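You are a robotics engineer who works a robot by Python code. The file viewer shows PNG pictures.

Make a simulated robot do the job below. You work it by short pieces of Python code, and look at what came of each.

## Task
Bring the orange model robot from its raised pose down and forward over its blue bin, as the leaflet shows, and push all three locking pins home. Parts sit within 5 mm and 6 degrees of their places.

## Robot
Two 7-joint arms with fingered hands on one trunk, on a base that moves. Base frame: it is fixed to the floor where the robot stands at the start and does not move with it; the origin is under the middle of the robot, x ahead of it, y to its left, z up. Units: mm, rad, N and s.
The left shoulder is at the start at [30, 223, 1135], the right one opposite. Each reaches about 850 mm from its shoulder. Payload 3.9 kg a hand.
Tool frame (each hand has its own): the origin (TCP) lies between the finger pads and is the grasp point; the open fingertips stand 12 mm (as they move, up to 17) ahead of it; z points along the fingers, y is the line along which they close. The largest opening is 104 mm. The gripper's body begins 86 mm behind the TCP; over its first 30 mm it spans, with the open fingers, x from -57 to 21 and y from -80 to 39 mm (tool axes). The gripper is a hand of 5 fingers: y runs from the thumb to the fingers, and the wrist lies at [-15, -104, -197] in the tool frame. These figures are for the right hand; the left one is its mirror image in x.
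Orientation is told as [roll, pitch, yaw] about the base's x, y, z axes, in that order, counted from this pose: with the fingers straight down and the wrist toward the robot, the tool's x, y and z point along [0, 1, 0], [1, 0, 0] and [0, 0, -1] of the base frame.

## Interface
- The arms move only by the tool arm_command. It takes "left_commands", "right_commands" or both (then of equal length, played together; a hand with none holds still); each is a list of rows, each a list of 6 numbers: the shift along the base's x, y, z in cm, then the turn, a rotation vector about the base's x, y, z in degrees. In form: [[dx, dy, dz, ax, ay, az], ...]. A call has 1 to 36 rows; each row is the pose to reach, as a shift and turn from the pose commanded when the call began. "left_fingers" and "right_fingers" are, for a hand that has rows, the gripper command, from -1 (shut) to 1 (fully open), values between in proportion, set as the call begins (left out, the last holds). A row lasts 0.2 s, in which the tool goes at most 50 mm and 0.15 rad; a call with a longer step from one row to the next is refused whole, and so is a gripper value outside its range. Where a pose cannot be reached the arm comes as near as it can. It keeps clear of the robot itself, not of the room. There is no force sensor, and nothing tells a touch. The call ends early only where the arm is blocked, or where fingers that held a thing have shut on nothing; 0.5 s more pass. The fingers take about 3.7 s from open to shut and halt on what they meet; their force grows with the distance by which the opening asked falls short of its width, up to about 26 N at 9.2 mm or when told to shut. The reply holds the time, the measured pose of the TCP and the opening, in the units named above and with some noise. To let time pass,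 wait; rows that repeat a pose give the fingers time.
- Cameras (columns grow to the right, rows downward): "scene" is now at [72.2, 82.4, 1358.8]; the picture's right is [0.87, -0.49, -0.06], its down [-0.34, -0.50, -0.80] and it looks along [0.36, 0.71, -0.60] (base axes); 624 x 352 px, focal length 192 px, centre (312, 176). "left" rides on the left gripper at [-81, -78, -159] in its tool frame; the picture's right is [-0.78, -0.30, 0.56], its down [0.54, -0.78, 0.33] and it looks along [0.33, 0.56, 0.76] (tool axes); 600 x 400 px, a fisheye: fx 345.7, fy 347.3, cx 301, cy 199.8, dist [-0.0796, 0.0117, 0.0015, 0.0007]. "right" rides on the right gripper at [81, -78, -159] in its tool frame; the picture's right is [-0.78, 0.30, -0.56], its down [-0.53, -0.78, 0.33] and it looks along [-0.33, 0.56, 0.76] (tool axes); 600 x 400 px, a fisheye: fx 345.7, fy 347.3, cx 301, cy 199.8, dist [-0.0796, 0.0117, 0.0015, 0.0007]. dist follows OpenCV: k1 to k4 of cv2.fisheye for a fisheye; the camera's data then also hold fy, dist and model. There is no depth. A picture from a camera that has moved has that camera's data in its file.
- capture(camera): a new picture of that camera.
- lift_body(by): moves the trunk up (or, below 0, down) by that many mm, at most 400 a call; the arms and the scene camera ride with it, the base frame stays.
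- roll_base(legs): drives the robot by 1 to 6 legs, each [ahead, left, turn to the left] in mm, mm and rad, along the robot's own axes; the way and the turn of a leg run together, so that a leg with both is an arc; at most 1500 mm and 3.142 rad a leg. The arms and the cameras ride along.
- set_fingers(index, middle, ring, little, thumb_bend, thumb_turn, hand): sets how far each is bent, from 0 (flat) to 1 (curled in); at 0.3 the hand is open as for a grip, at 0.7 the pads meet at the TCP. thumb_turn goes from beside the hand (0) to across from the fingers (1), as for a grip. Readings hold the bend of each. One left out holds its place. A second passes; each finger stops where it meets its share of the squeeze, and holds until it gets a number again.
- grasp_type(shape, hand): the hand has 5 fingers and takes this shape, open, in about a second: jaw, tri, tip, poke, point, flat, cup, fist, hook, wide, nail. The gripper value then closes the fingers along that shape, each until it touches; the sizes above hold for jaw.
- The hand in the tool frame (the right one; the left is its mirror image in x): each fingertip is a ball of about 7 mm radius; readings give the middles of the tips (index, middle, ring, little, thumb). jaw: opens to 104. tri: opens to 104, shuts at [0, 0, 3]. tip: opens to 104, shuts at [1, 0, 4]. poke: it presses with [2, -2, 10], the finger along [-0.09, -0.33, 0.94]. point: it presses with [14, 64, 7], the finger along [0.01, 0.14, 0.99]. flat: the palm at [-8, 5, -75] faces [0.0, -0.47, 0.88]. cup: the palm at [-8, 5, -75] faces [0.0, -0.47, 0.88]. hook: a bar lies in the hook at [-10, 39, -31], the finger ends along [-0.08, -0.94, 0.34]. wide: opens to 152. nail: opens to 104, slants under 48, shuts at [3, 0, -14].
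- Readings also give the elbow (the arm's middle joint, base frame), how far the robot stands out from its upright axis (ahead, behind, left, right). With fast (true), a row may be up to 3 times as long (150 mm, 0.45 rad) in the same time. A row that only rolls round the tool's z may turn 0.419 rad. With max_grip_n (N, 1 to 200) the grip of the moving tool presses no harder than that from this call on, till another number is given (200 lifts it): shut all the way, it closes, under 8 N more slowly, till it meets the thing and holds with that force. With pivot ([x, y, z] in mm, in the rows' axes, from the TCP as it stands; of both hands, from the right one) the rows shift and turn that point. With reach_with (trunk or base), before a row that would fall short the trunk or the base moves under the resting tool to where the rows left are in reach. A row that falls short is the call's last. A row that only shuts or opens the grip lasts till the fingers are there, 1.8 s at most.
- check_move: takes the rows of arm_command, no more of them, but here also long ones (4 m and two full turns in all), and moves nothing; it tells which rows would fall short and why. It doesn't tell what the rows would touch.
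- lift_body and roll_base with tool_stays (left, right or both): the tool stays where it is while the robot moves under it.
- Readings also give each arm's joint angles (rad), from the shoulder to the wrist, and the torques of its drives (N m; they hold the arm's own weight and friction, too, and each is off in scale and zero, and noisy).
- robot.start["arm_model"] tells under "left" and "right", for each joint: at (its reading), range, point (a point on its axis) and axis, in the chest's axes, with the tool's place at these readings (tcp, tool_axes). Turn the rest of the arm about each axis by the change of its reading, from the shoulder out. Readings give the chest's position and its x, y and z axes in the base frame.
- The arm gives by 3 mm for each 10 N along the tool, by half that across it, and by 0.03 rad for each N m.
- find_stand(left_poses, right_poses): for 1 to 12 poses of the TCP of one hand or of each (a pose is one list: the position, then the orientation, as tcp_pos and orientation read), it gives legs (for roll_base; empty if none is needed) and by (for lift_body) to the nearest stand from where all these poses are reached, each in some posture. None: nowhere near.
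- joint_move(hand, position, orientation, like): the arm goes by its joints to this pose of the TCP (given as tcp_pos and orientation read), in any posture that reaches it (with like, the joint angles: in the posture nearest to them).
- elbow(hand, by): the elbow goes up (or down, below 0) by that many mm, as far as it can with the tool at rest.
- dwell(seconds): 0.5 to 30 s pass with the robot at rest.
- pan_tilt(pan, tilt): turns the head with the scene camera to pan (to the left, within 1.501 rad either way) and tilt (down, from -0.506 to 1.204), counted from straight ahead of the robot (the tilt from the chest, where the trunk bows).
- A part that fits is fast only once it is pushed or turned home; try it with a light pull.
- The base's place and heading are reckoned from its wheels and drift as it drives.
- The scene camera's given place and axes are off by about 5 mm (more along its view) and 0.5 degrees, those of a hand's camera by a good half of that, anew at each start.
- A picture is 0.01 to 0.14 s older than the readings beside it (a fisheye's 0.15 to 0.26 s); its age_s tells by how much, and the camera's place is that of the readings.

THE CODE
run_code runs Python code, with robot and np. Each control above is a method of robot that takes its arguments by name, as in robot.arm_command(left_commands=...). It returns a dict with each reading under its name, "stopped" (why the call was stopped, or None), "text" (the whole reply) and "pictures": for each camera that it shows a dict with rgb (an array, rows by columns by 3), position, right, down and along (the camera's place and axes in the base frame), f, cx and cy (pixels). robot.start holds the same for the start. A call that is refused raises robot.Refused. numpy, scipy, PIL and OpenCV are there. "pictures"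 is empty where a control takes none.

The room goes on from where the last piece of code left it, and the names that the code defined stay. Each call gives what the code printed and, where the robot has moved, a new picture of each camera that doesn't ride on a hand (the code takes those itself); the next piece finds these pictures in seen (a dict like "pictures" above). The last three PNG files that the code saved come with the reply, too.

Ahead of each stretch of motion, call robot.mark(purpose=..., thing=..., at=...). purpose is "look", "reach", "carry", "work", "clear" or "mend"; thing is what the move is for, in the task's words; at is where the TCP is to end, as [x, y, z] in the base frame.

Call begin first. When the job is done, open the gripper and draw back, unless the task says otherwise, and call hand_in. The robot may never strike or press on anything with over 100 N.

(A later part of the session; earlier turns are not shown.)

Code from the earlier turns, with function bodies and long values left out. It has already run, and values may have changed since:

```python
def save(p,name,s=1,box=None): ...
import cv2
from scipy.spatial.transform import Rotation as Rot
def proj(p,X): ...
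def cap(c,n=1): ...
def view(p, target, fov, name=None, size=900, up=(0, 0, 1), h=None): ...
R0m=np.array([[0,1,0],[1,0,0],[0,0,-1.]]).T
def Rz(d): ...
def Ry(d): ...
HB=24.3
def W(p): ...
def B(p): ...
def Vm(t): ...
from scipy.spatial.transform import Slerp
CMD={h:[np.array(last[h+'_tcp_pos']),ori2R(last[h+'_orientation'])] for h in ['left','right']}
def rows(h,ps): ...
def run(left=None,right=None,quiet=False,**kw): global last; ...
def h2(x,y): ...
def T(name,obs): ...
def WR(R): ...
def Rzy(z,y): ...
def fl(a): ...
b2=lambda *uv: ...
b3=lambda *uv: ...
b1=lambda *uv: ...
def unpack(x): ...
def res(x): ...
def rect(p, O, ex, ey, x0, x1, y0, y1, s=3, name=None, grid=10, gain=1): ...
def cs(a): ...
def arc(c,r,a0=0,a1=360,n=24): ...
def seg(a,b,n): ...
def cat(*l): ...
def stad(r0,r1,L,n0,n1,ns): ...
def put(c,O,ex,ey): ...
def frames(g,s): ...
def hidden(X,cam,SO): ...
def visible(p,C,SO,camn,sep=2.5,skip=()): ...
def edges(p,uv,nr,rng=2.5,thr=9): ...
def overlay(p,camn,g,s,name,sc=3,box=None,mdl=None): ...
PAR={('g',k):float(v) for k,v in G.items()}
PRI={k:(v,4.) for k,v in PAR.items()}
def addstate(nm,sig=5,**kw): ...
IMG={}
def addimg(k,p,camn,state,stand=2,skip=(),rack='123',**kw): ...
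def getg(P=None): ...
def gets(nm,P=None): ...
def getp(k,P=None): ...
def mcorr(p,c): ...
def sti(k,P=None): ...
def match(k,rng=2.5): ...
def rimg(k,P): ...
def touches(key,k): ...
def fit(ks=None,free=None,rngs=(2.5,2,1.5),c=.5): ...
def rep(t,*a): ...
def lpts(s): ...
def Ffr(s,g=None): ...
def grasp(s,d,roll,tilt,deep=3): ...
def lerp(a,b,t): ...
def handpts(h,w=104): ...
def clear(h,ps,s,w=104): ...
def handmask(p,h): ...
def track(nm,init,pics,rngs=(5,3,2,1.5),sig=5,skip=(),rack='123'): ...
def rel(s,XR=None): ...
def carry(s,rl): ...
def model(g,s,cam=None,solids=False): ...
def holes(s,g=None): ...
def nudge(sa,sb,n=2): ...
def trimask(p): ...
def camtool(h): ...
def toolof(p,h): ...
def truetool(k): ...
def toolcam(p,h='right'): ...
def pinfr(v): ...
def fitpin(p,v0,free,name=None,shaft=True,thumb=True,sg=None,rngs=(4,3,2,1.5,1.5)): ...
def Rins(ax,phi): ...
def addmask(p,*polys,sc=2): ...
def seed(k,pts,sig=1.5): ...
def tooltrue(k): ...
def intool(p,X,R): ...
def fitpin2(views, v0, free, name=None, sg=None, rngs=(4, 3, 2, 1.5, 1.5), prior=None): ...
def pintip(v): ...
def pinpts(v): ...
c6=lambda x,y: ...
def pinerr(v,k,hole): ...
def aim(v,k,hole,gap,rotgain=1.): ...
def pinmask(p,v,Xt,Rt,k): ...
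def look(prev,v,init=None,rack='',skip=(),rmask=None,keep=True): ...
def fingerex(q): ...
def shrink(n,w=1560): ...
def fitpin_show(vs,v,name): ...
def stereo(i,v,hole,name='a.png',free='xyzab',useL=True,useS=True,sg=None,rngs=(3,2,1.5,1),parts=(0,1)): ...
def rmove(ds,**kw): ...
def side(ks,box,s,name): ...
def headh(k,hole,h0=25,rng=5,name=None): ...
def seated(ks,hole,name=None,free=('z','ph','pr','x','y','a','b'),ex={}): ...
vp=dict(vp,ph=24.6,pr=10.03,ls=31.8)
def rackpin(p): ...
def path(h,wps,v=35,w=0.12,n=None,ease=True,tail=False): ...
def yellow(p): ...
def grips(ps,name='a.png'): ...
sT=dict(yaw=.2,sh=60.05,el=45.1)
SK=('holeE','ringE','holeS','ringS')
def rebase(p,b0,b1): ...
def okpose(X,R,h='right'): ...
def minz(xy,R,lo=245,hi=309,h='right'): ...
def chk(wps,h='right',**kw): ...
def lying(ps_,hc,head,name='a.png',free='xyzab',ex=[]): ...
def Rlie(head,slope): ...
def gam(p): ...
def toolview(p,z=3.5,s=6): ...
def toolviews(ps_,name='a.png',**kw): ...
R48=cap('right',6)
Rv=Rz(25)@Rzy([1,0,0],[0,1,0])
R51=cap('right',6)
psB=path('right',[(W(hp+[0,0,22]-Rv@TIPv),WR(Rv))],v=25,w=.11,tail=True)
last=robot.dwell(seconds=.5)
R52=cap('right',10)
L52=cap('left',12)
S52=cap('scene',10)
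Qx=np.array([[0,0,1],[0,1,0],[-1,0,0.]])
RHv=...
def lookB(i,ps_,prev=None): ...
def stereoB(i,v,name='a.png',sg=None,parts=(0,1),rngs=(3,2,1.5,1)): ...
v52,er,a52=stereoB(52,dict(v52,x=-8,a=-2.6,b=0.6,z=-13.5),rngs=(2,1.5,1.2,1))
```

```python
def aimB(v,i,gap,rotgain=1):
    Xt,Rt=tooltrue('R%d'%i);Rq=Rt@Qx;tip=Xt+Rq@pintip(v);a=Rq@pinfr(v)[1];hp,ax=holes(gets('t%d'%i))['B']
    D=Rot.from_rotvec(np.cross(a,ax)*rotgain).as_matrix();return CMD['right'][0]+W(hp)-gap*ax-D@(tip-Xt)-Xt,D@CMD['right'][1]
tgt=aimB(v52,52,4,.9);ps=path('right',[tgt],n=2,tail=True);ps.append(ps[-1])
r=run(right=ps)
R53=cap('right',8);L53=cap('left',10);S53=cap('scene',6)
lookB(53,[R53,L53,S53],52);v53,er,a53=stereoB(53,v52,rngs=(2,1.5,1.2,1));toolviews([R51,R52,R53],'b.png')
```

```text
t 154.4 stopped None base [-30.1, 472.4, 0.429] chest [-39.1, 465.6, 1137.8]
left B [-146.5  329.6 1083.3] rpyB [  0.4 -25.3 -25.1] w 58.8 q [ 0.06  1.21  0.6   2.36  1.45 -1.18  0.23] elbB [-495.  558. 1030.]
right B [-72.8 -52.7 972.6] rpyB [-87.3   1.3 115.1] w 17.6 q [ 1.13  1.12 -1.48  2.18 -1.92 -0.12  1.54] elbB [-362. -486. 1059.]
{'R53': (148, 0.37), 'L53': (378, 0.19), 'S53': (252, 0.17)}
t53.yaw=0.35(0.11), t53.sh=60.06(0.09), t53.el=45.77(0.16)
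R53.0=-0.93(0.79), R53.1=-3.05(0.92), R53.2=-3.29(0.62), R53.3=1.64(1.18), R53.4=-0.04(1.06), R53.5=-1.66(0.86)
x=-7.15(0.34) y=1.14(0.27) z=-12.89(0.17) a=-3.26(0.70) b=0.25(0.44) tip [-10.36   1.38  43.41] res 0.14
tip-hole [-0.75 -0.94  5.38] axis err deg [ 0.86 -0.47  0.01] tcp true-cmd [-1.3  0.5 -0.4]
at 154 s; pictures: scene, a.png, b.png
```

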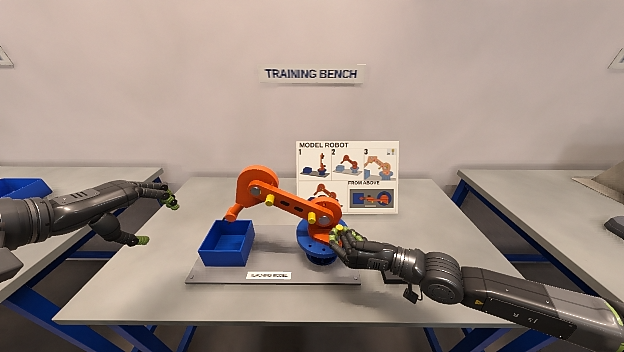

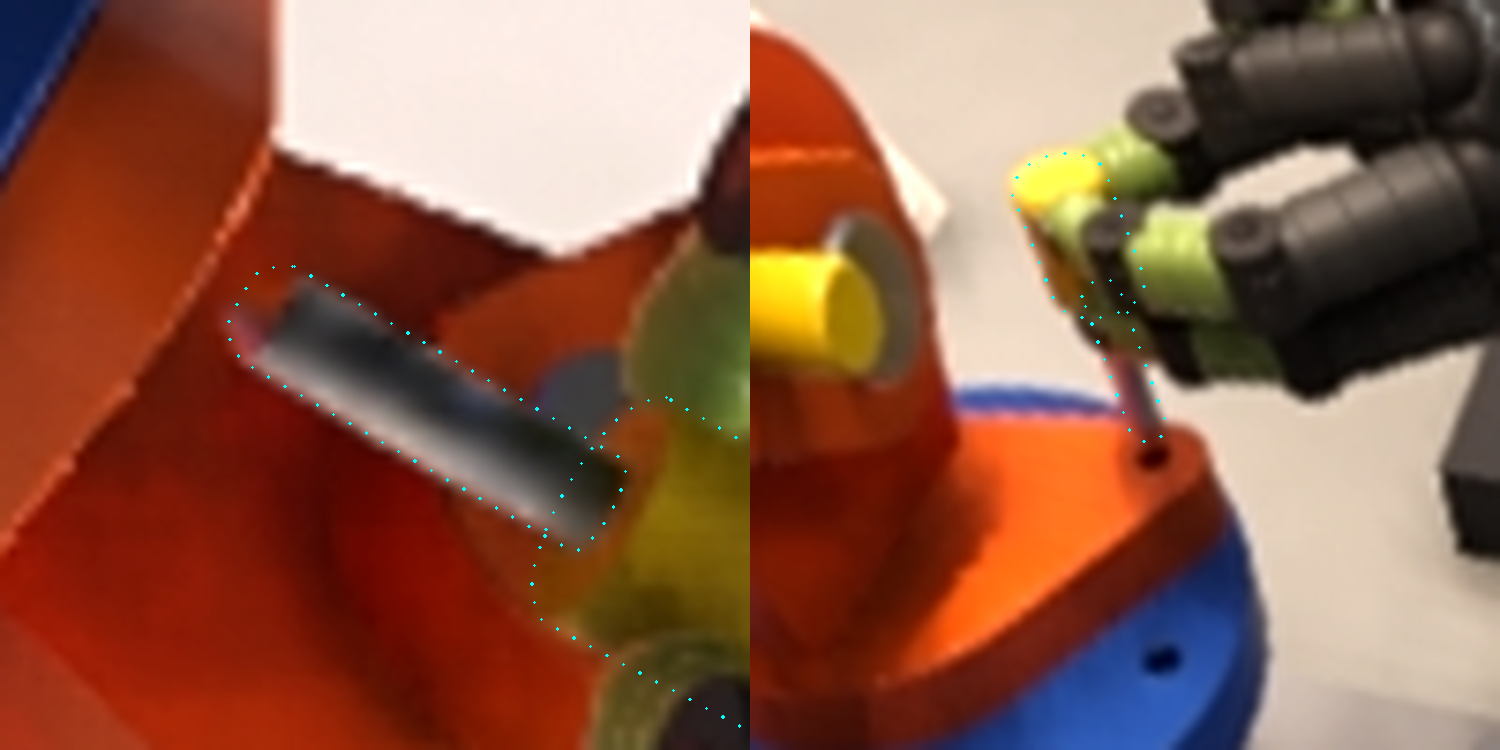

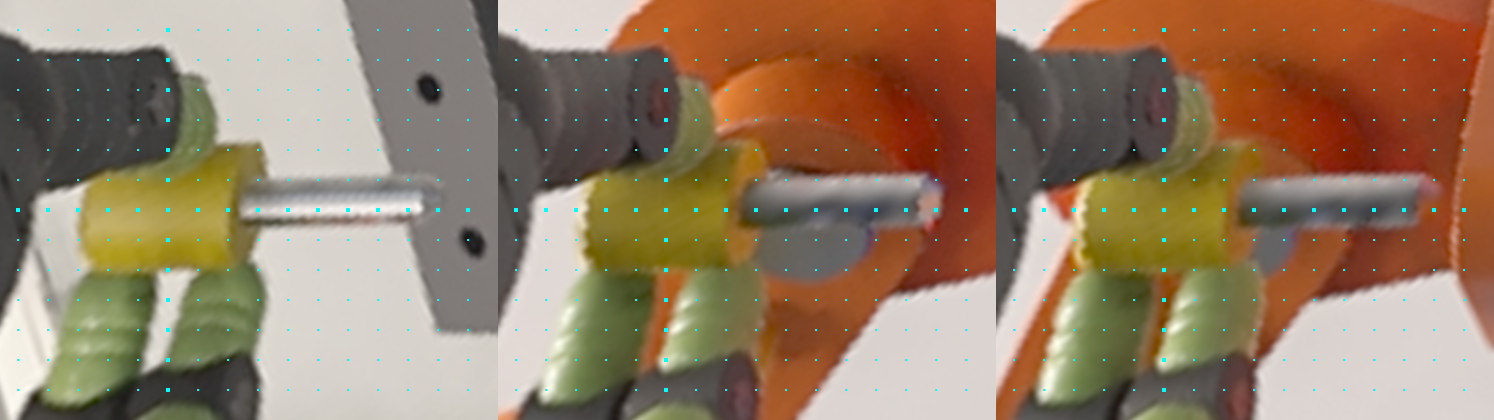

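```python
robot.mark(purpose='work',thing='second locking pin',at=fl(CMD['right'][0]+[0,0,-33]))
print(last['right_joint torques'])
r=rmove([[.9,1.1,-1.5],[.9,1.1,-4],[.9,1.1,-6.5],[.9,1.1,-9],[.9,1.1,-11.5],[.9,1.1,-12]]);print(r['right_joint torques'])
R54=cap('right',6);L54=cap('left',8);S54=cap('scene',4)
toolviews([R52,R53,R54],'b.png');save(L54,'a.png',8,(490,30,590,130))
```

```text
[13.29, 3.93, 10.47, 4.48, 0.02, -0.95, 0.01]
t 155.8 stopped None base [-30.1, 472.4, 0.429] chest [-39.1, 465.6, 1137.8]
left B [-146.5  329.6 1083.3] rpyB [  0.4 -25.3 -25.1] w 58.8 q [ 0.06  1.21  0.6   2.36  1.45 -1.18  0.23] elbB [-495.  558. 1030.]
right B [-71.7 -51.2 959.3] rpyB [-87.3   1.3 115.1] w 18.2 q [ 1.13  1.11 -1.51  2.15 -1.95 -0.15  1.54] elbB [-357. -483. 1055.]
[14.5, 4.96, 9.82, 3.96, -0.12, -1.08, 0.08]
at 156 s; pictures: scene, b.png, a.png
```

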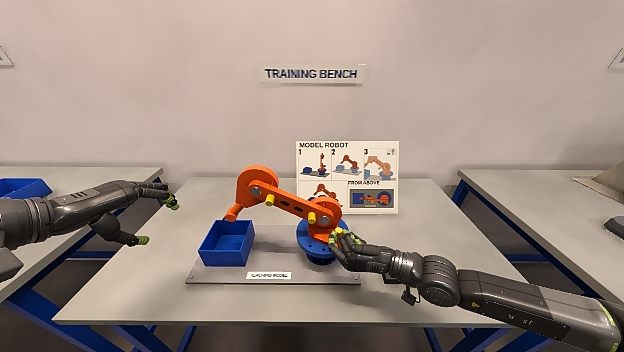

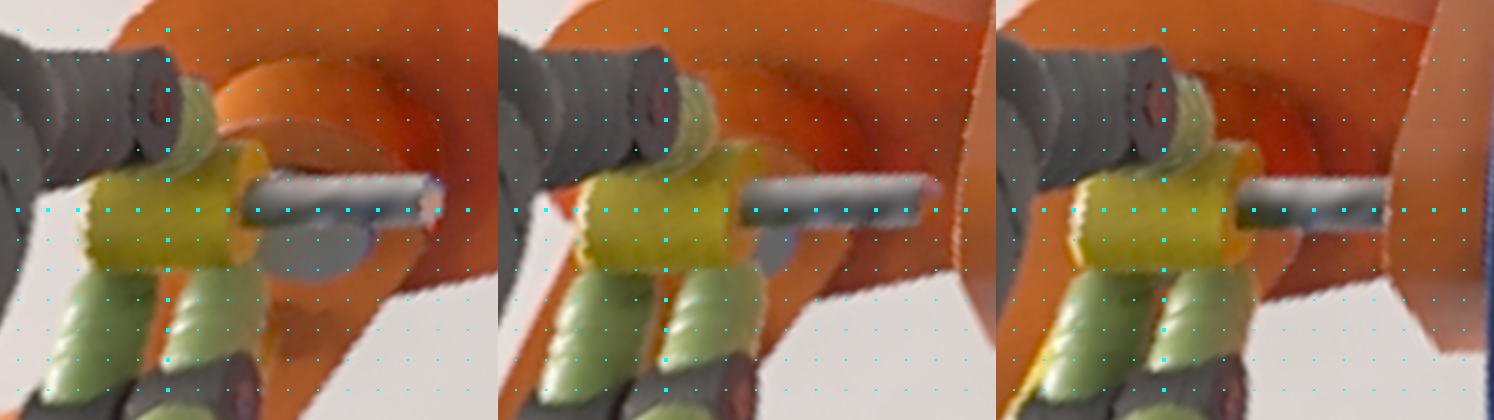

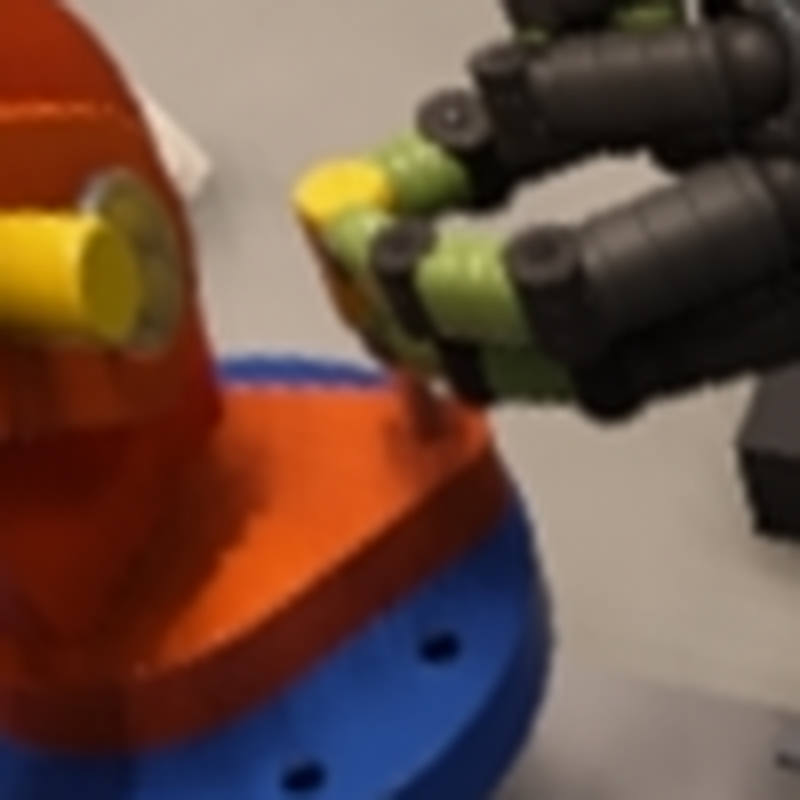

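```python
r=rmove([[0,0,-3.5],[0,0,-7],[0,0,-10],[0,0,-13],[0,0,-15.5],[0,0,-16.5]]);print(r['right_joint torques'],r['right_fingertips'])
R55=cap('right',6);L55=cap('left',8);S55=cap('scene',4)
toolviews([R53,R54,R55],'b.png');save(L55,'a.png',8,(490,30,590,130));save(R55,'c.png',2)
```

```text
t 157.2 stopped None base [-30.1, 472.4, 0.429] chest [-39.1, 465.4, 1137.9]
left B [-146.5  329.4 1083.4] rpyB [  0.4 -25.3 -25.1] w 58.8 q [ 0.06  1.21  0.6   2.36  1.45 -1.18  0.23] elbB [-495.  558. 1030.]
right B [-70.6 -53.5 944.6] rpyB [-87.4   1.3 115.1] w 17.7 q [ 1.11  1.09 -1.54  2.13 -1.98 -0.19  1.54] elbB [-358. -481. 1051.]
[12.85, 3.45, 9.48, 4.1, -0.02, -0.92, 0.05] [[7.6, 14.7, 3.5], [-9.4, 14.6, 3.8], [-24.3, -4.4, -66.4], [-37.2, -5.4, -70.3], [-0.1, -14.0, 1.4]]
at 157 s; pictures: scene, b.png, a.png, c.png
```

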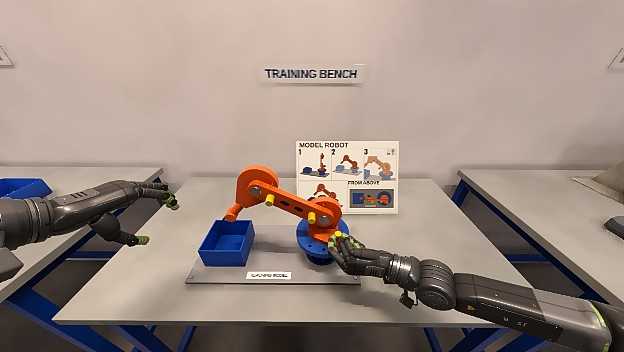

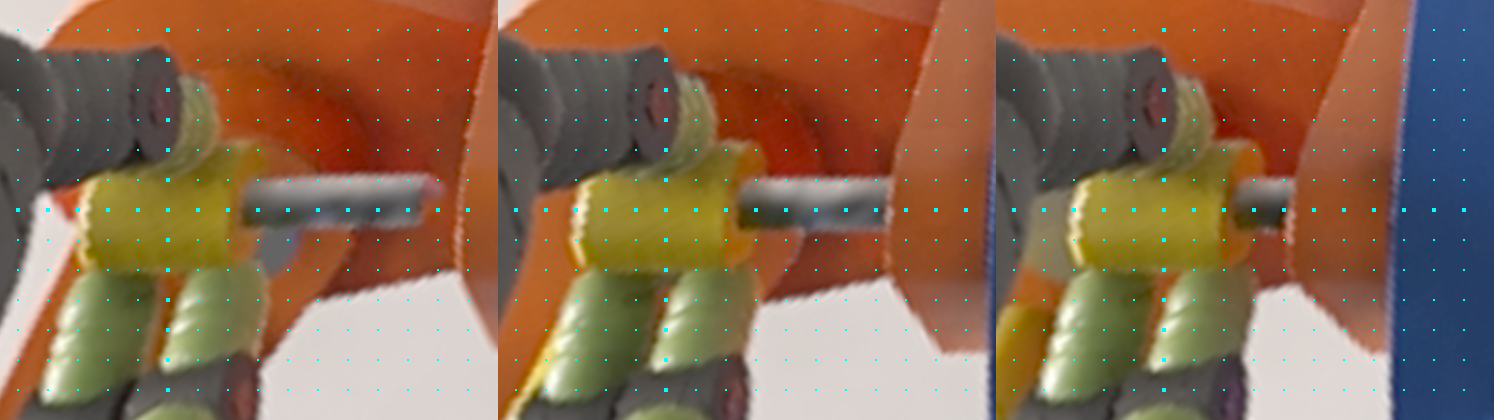

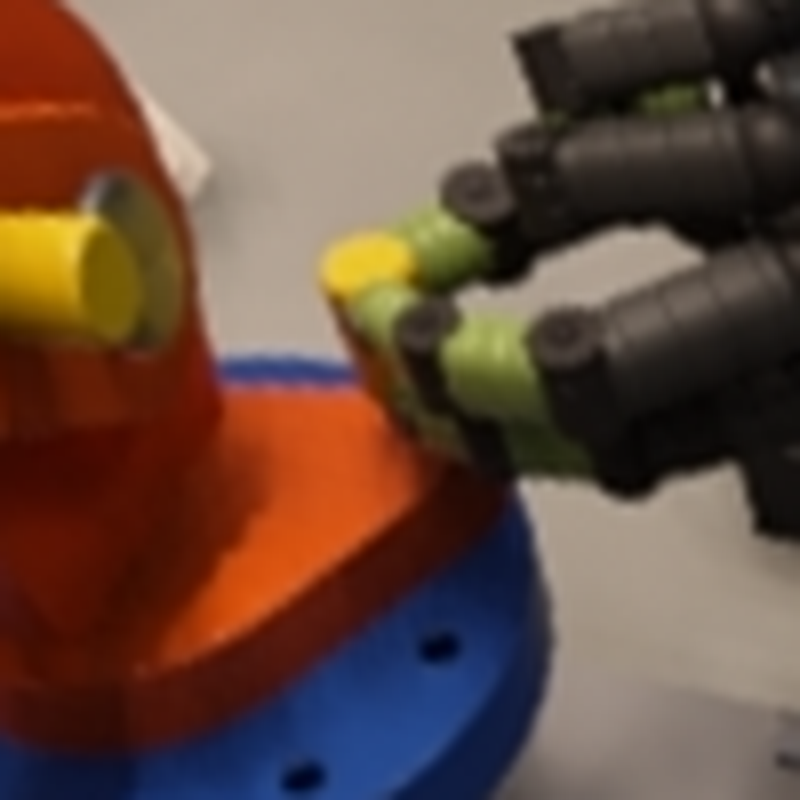

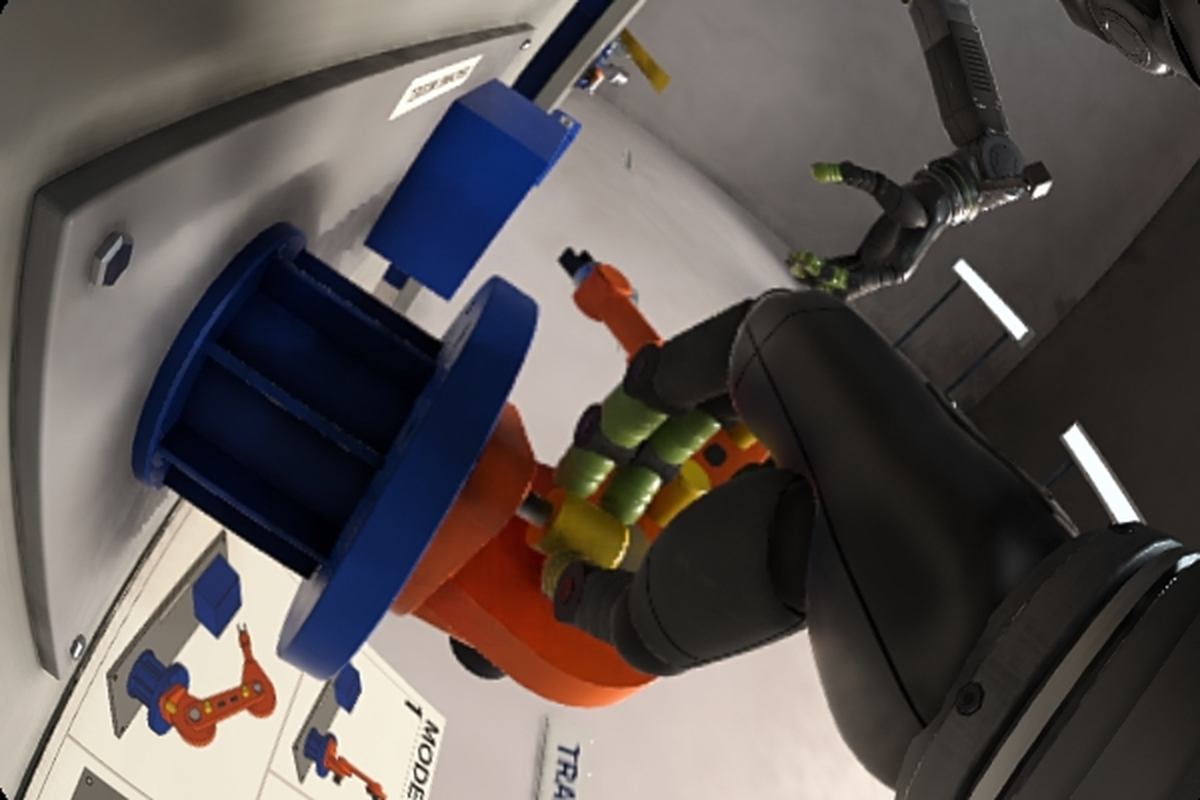

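```python
r=rmove([[0,0,-2.5],[0,0,-4]],quiet=True)
r=rmove([[0,0,0]],right_fingers=-0.4,quiet=True);print(r['right_width'])
r=rmove([[0,0,6],[0,0,16],[1,.5,27],[2,1,36],[2,1,38]])
R56=cap('right',8);L56=cap('left',10);S56=cap('scene',6)
RHv0=RHv;RHv=[(1200,520),(1090,510),(840,275),(760,280),(620,330),(545,460),(560,520),(520,600),(640,695),(810,650),(860,760),(900,800),(1200,800)]
lookB(56,[R56,L56,S56],53)
save(L56,'b.png',8,(490,30,590,130));save(R56,'c.png',4,(130,170,360,350))
seated(['L56'],'B','a.png',free=('z',))
```

```text
31.9
t 160.8 stopped None base [-30.1, 472.4, 0.429] chest [-39.2, 465.5, 1137.8]
left B [-146.5  329.6 1083.3] rpyB [  0.4 -25.3 -25.1] w 58.8 q [ 0.06  1.21  0.6   2.36  1.45 -1.18  0.23] elbB [-495.  558. 1030.]
right B [-69.4 -51.5 976.5] rpyB [-87.3   1.3 115.1] w 31.6 q [ 1.14  1.11 -1.48  2.17 -1.9  -0.11  1.53] elbB [-356. -483. 1058.]
{'R56': (153, 0.31), 'L56': (364, 0.19), 'S56': (247, 0.16)}
t56.yaw=0.33(0.11), t56.sh=60.14(0.09), t56.el=45.76(0.16)
R56.0=-0.78(0.76), R56.1=-2.34(0.89), R56.2=-2.41(0.61), R56.3=0.68(1.19), R56.4=0.59(1.04), R56.5=-2.63(0.87)
z=-25.32(0.45) tip [ 0.    0.   31.08] res 0.17
gap under head 0.72
at 161 s; pictures: scene, b.png, c.png, a.png
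```

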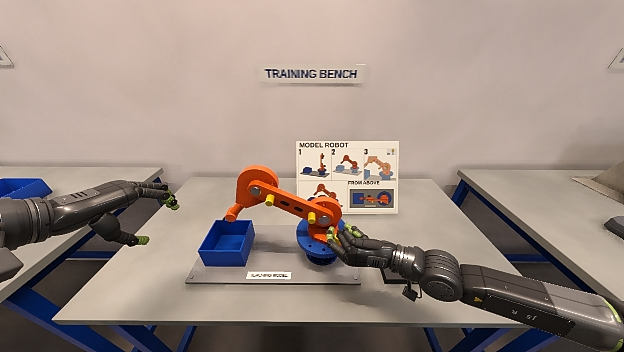

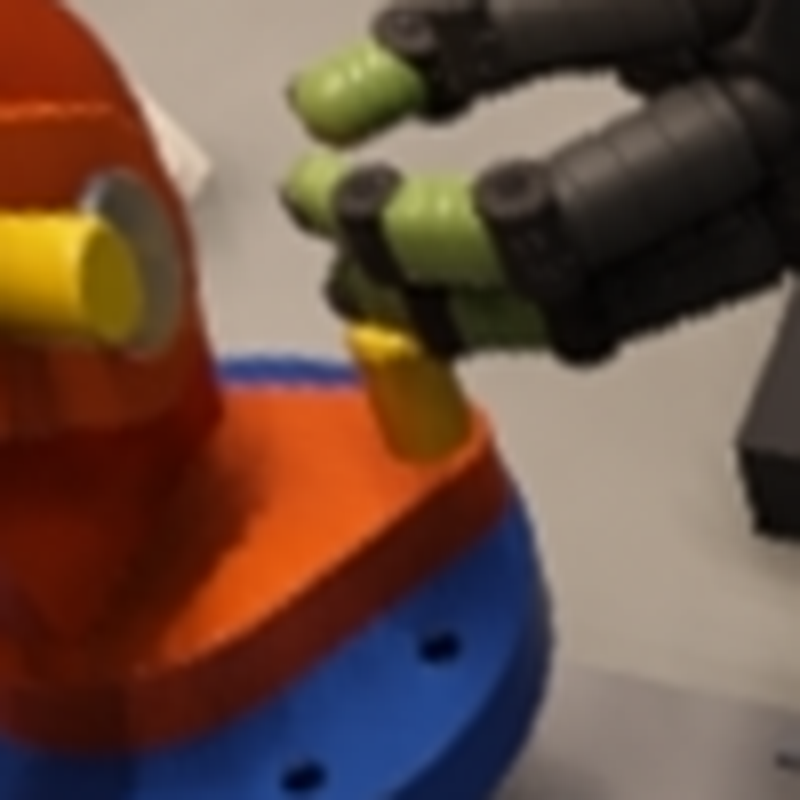

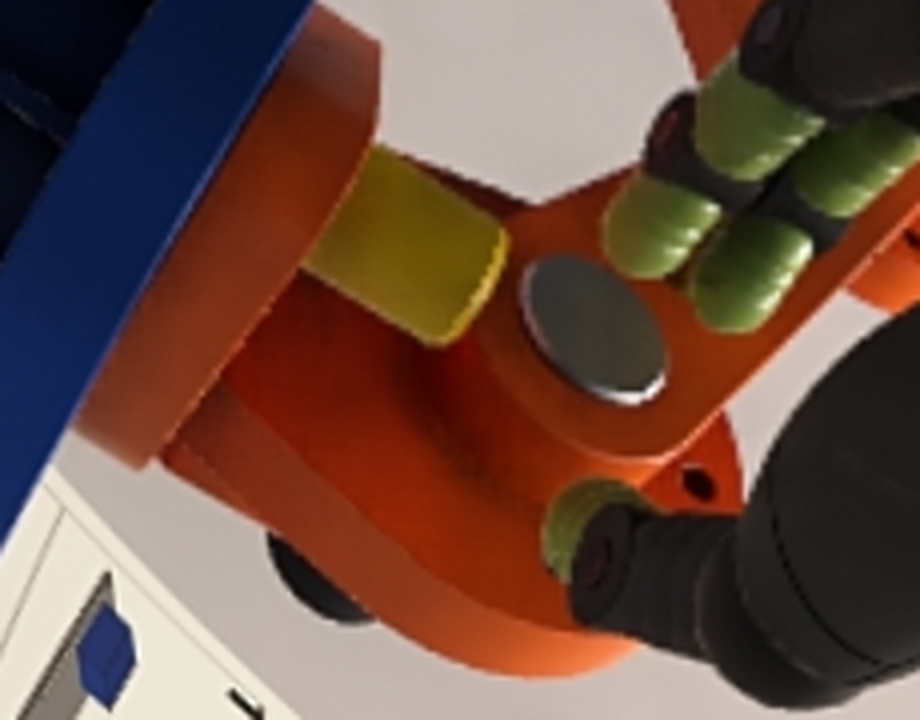

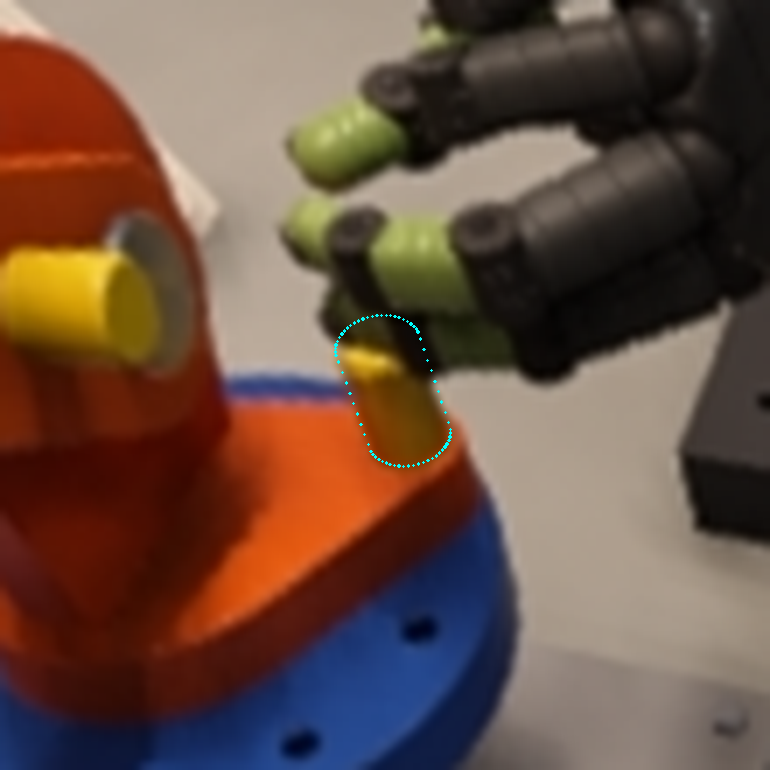

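```python
Xt,Rt=tooltrue('R56');hp,ax=holes(gets('t56'))['B']
Xp=W(hp+[0,0,24.6+7.3])-Rt@[9.2,23,4];Xp[:2]-=(Xt-CMD['right'][0])[:2];print(B(Xp),B(CMD['right'][0]),last['right_joint torques'])
R=CMD['right'][1];X0_=CMD['right'][0]
robot.mark(purpose='work',thing='second locking pin',at=fl(Xp))
ps=[(X0_+.35*(Xp+[0,0,7]-X0_),R),(X0_+.8*(Xp+[0,0,7]-X0_),R)]+[(Xp+[0,0,dz],R) for dz in (5,2,0,-2,-3.2,-3.5)]
r=run(right=ps);print(r['right_joint torques'],r['right_fingertips'])
R57=cap('right',8);L57=cap('left',8);save(L57,'b.png',8,(490,30,590,130));save(R57,'c.png',4,(130,170,360,350))
```

```text
[-57.573 -70.924 963.649] [-69.148 -51.785 977.143] [14.43, 4.8, 10.23, 4.19, 0.01, -0.94, 0.09]
t 162.9 stopped None base [-30.1, 472.4, 0.429] chest [-39.4, 465.3, 1137.9]
left B [-146.7  329.5 1083.5] rpyB [  0.4 -25.3 -25.1] w 58.8 q [ 0.06  1.21  0.6   2.36  1.45 -1.18  0.23] elbB [-495.  558. 1030.]
right B [-57.2 -68.4 962.5] rpyB [-87.4   1.3 115. ] w 30.9 q [ 1.32  1.13 -1.71  2.1  -2.09 -0.25  1.74] elbB [-352. -485. 1083.]
[13.52, 3.48, 8.26, 3.18, -0.02, -0.54, 0.12] [[8.3, 21.9, 3.6], [-9.0, 21.4, 4.4], [-25.3, -6.2, -55.8], [-36.8, -8.2, -62.5], [-0.4, -24.2, 2.8]]
at 163 s; pictures: scene, b.png, c.png
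```

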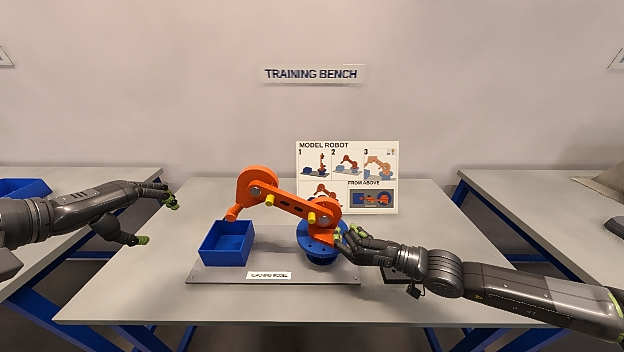

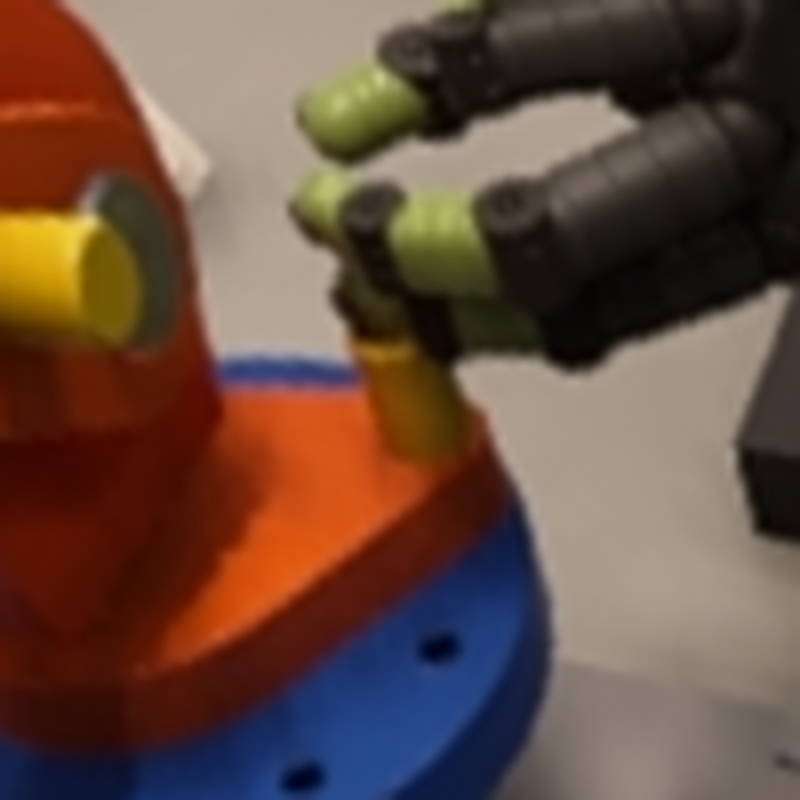

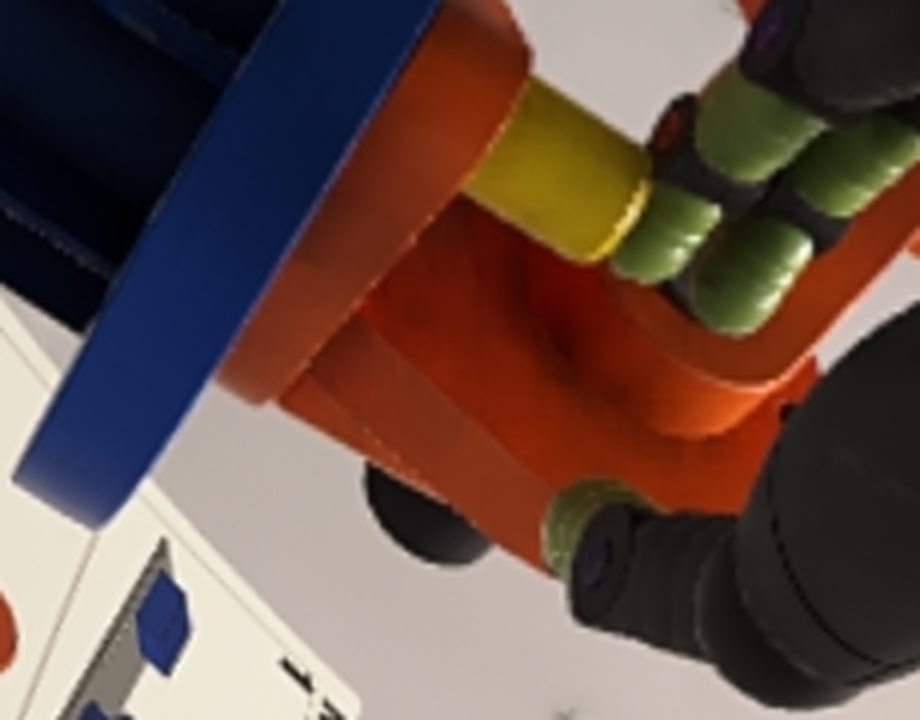

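```python
r=rmove([[0,0,-2],[0,0,-4],[0,0,-5.5]]);print(r['right_joint torques'],r['right_fingertips'])
X,R=CMD['right'];Xc=W([-165,-150,1030]);Rc2=WR(Rz(10)@Ry(20)@Rzy([1,0,0],[0,1,0]))
ps=path('right',[(X+[0,0,22],None),(Xc,Rc2)],v=16,w=.08,tail=True)
c=robot.check_move(right_commands=rows('right',ps))['text'];print(c[:100],clear('right',ps,sT,50))
if c.startswith('every'):
    robot.mark(purpose='clear',thing='second locking pin',at=fl(Xc))
    r=run(right=ps[:2],quiet=True);r=run(right=ps[2:],right_fingers=1)
    R58=cap('right',10);L58=cap('left',10);S58=cap('scene',6);save(R58,'a.png',2);save(L58,'b.png',3.5,(280,0,600,370))
```

```text
t 163.9 stopped None base [-30.1, 472.4, 0.429] chest [-39.3, 464.4, 1136.7]
left B [-147.4  330.4 1083.5] rpyB [  0.4 -25.3 -25.1] w 58.8 q [ 0.06  1.21  0.6   2.36  1.45 -1.18  0.23] elbB [-495.  558. 1030.]
right B [-57.  -69.5 960.4] rpyB [-88.    0.9 115.2] w 32.8 q [ 1.32  1.12 -1.72  2.09 -2.1  -0.27  1.74] elbB [-348. -484. 1082.]
[8.99, 2.72, 3.92, 1.4, 0.05, 0.58, 0.23] [[7.9, 21.9, 2.6], [-9.0, 21.4, 4.4], [-25.3, -6.2, -55.8], [-36.8, -8.2, -62.5], [-0.4, -24.2, 2.8]]
right hand would fall short: row 9, 10, 11, 12 (row 9: joint 4 at its end (1 is at the shoulder); sh [ 21.  23.  33.  44.  56.  65.  72.  78.  83.  93. 103. 104.]
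at 164 s; pictures: scene
```

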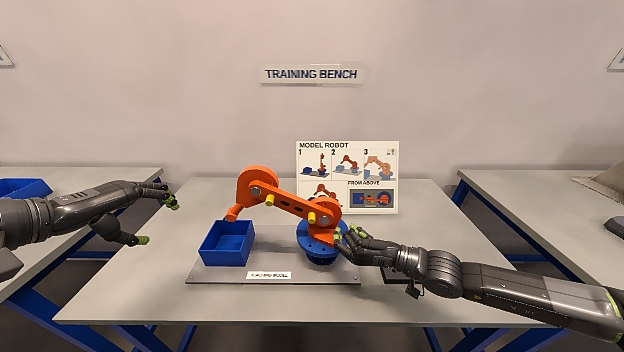

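```python
Xc=W([-125,-215,1010]);Rc2=WR(Rz(28)@Ry(22)@Rzy([1,0,0],[0,1,0]))
ps=path('right',[(X+[0,0,24],None),(Xc,Rc2)],v=18,w=.08,tail=True)
c=robot.check_move(right_commands=rows('right',ps))['text'];print(c[:100],clear('right',ps,sT,50),clear('right',ps,sT,104))
if c.startswith('every'):
    robot.mark(purpose='clear',thing='second locking pin',at=fl(Xc))
    r=run(right=ps[:2],quiet=True);r=run(right=ps[2:],right_fingers=1)
    R58=cap('right',10);L58=cap('left',10);S58=cap('scene',6)
    addmask(R58,[(1200,520),(1090,510),(840,275),(760,280),(595,330),(595,400),(640,560),(485,700),(500,760),(810,650),(860,760),(900,800),(1200,800)]);handmask(L58,'left')
    addstate('z',**gets('t56'))
    for k,p,cn in (('R58',R58,'right'),('L58',L58,'left'),('S58',S58,'scene')):
        addimg(k,p,cn,'z',skip=SK+('tabh','bin*','wr*','sh0','eh0'),rack='')
        for j in range(6):
            PAR[('e',k,j)]=PAR[('e',k[0]+'56',j)]
            if cn=='right': PRI[('e',k,j)]=(0,2.5)
    fit(['R58','L58','S58'],lambda k:k[0] in 'se',(6,4,3,2,1.5));rep('s','z')
    for h_ in 'ESB': print(h_);seated(['L58','R58','S58'],h_,None,free=('z','x','y'))
    view(getp('R58'),W([-30,70,970]),62,'a.png',1000,h=800);view(getp('L58'),W([-30,130,970]),62,'b.png',1000,h=800)
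```

```text
right hand would fall short: row 7, 8, 9, 10, 11, 12 (row 7: joint 3, 5 at its end (1 is at the shou [ 21.  23.  29.  37.  48.  56.  71.  84.  95. 105. 116. 117.] [ 30.  34.  41.  48.  52.  56.  60.  77.  88. 102. 110. 111.]
at 164 s; pictures: scene
```

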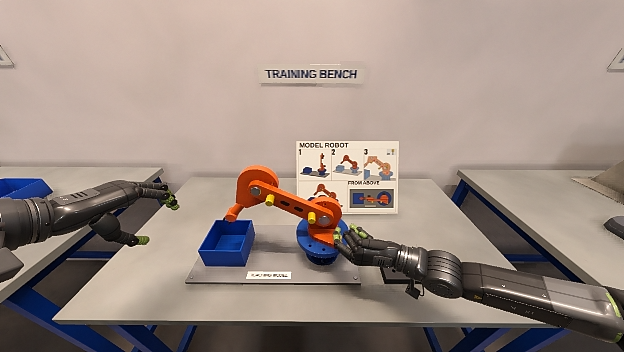

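```python
Rin=Ry(-25)@Rz(75)@R0m;sl=Slerp([0,1],Rot.from_matrix([Rv,Rin]));done=False
for Xb,Rb2 in [([-125,-200,1010],sl(.55).as_matrix()),([-135,-240,1000],sl(.75).as_matrix()),([-150,-300,990],Rin),([-110,-170,1020],Rz(15)@Rv)]:
    ps=path('right',[(X+[0,0,24],None),(W(Xb),WR(Rb2))],v=20,w=.09,tail=True)
    c=robot.check_move(right_commands=rows('right',ps))['text'];print(Xb,c[:120],clear('right',ps,sT,104).min())
    if c.startswith('every'): done=True;break
if done:
    robot.mark(purpose='clear',thing='second locking pin',at=fl(W(Xb)))
    r=run(right=ps[:2],quiet=True);r=run(right=ps[2:],right_fingers=1)
    R58=cap('right',10);L58=cap('left',10);S58=cap('scene',6)
    addmask(R58,[(1200,520),(1090,510),(840,275),(760,280),(595,330),(595,400),(640,560),(485,700),(500,760),(810,650),(860,760),(900,800),(1200,800)]);handmask(L58,'left')
    addstate('z',**gets('t56'))
    for k,p,cn in (('R58',R58,'right'),('L58',L58,'left'),('S58',S58,'scene')):
        addimg(k,p,cn,'z',skip=SK+('tabh','bin*','wr*','sh0','eh0'),rack='')
        for j in range(6):
            PAR[('e',k,j)]=PAR[('e',k[0]+'56',j)]*(.5 if cn=='right' else 1)
            if cn=='right': PRI[('e',k,j)]=(0,2.5)
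    fit(['R58','L58','S58'],lambda k:k[0] in 'se',(6,4,3,2,1.5));rep('s','z')
    view(getp('R58'),W([-30,70,970]),62,'a.png',1000,h=800);view(getp('L58'),W([-30,130,970]),62,'b.png',1000,h=800)
    for h_ in 'ESB': print(h_);seated(['L58','S58']+(['R58'] if h_=='B' else []),h_,None,free=('z','x','y'))
```

```text
[-125, -200, 1010] right hand would fall short: row 7, 8, 9, 10 (row 7: joint 3 at its end (1 is at the shoulder); short by 19.0 mm and 0.0 32.0
[-135, -240, 1000] right hand would fall short: row 7, 8, 9, 10, 11, 12, 13 (row 7: joint 3 at its end (1 is at the shoulder); short by 8.0 32.0
[-150, -300, 990] right hand would fall short: row 8, 9, 10, 11, 12, 13, 14, 15, 16, 17 (row 8: joint 3 at its end (1 is at the shoulder); 32.0
[-110, -170, 1020] every row is in reach
right fingertips at the last pose, as now bent (base frame): [[419.0, 481.0, 1013.0], [420.0, 482. 31.0
t 166.7 stopped None base [-30.1, 472.4, 0.429] chest [-37.9, 464.0, 1137.4]
left B [-147.9  328.3 1084. ] rpyB [  0.4 -25.3 -25.2] w 58.8 q [ 0.05  1.21  0.6   2.36  1.45 -1.18  0.23] elbB [-493.  556. 1033.]
right B [-110.2 -170.9 1020.3] rpyB [-90.   -0.1 129.9] w 102.8 q [ 2.07  1.41 -2.38  2.01 -2.86 -0.81  2.6 ] elbB [-434. -522. 1149.]
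{'R58': (297, 0.26), 'L58': (359, 0.19), 'S58': (287, 0.17)}
z.yaw=0.43(0.11), z.sh=60.22(0.08), z.el=45.87(0.16)
E
z=-24.58(0.40) x=0.07(0.22) y=-0.01(0.27) tip [ 0.07 -0.01 31.82] res 0.11
gap under head -0.02
S
z=-24.48(0.41) x=0.02(0.28) y=-0.09(0.33) tip [ 0.02 -0.09 31.92] res 0.09
gap under head -0.12
B
z=-23.49(0.21) x=0.36(0.13) y=-0.17(0.24) tip [ 0.36 -0.17 32.91] res 0.48
gap under head -1.11
at 167 s; pictures: scene, a.png, b.png
```

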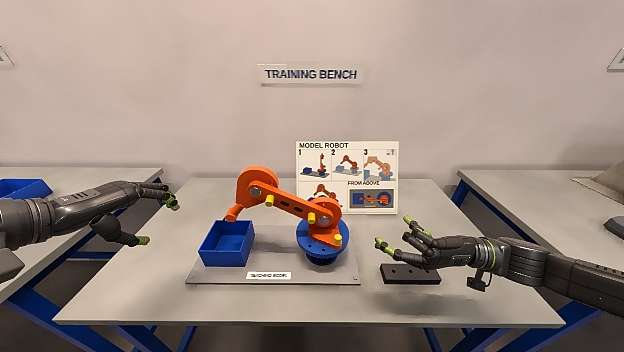

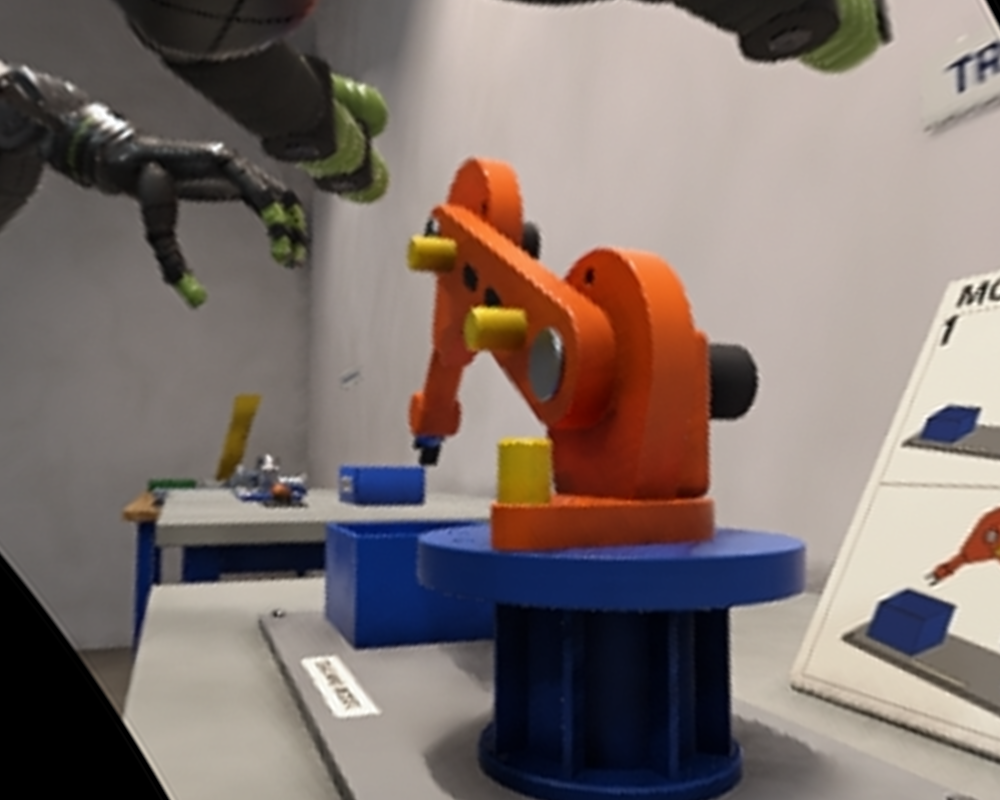

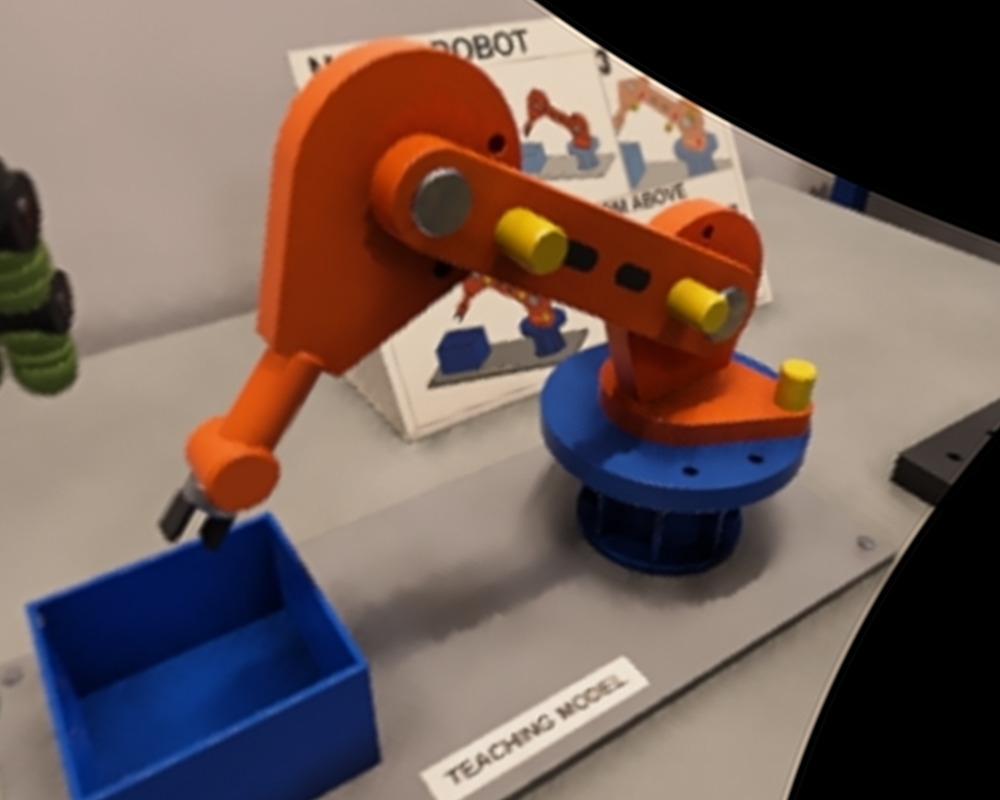

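Request:
hand_in()

```text
Handed in.
```

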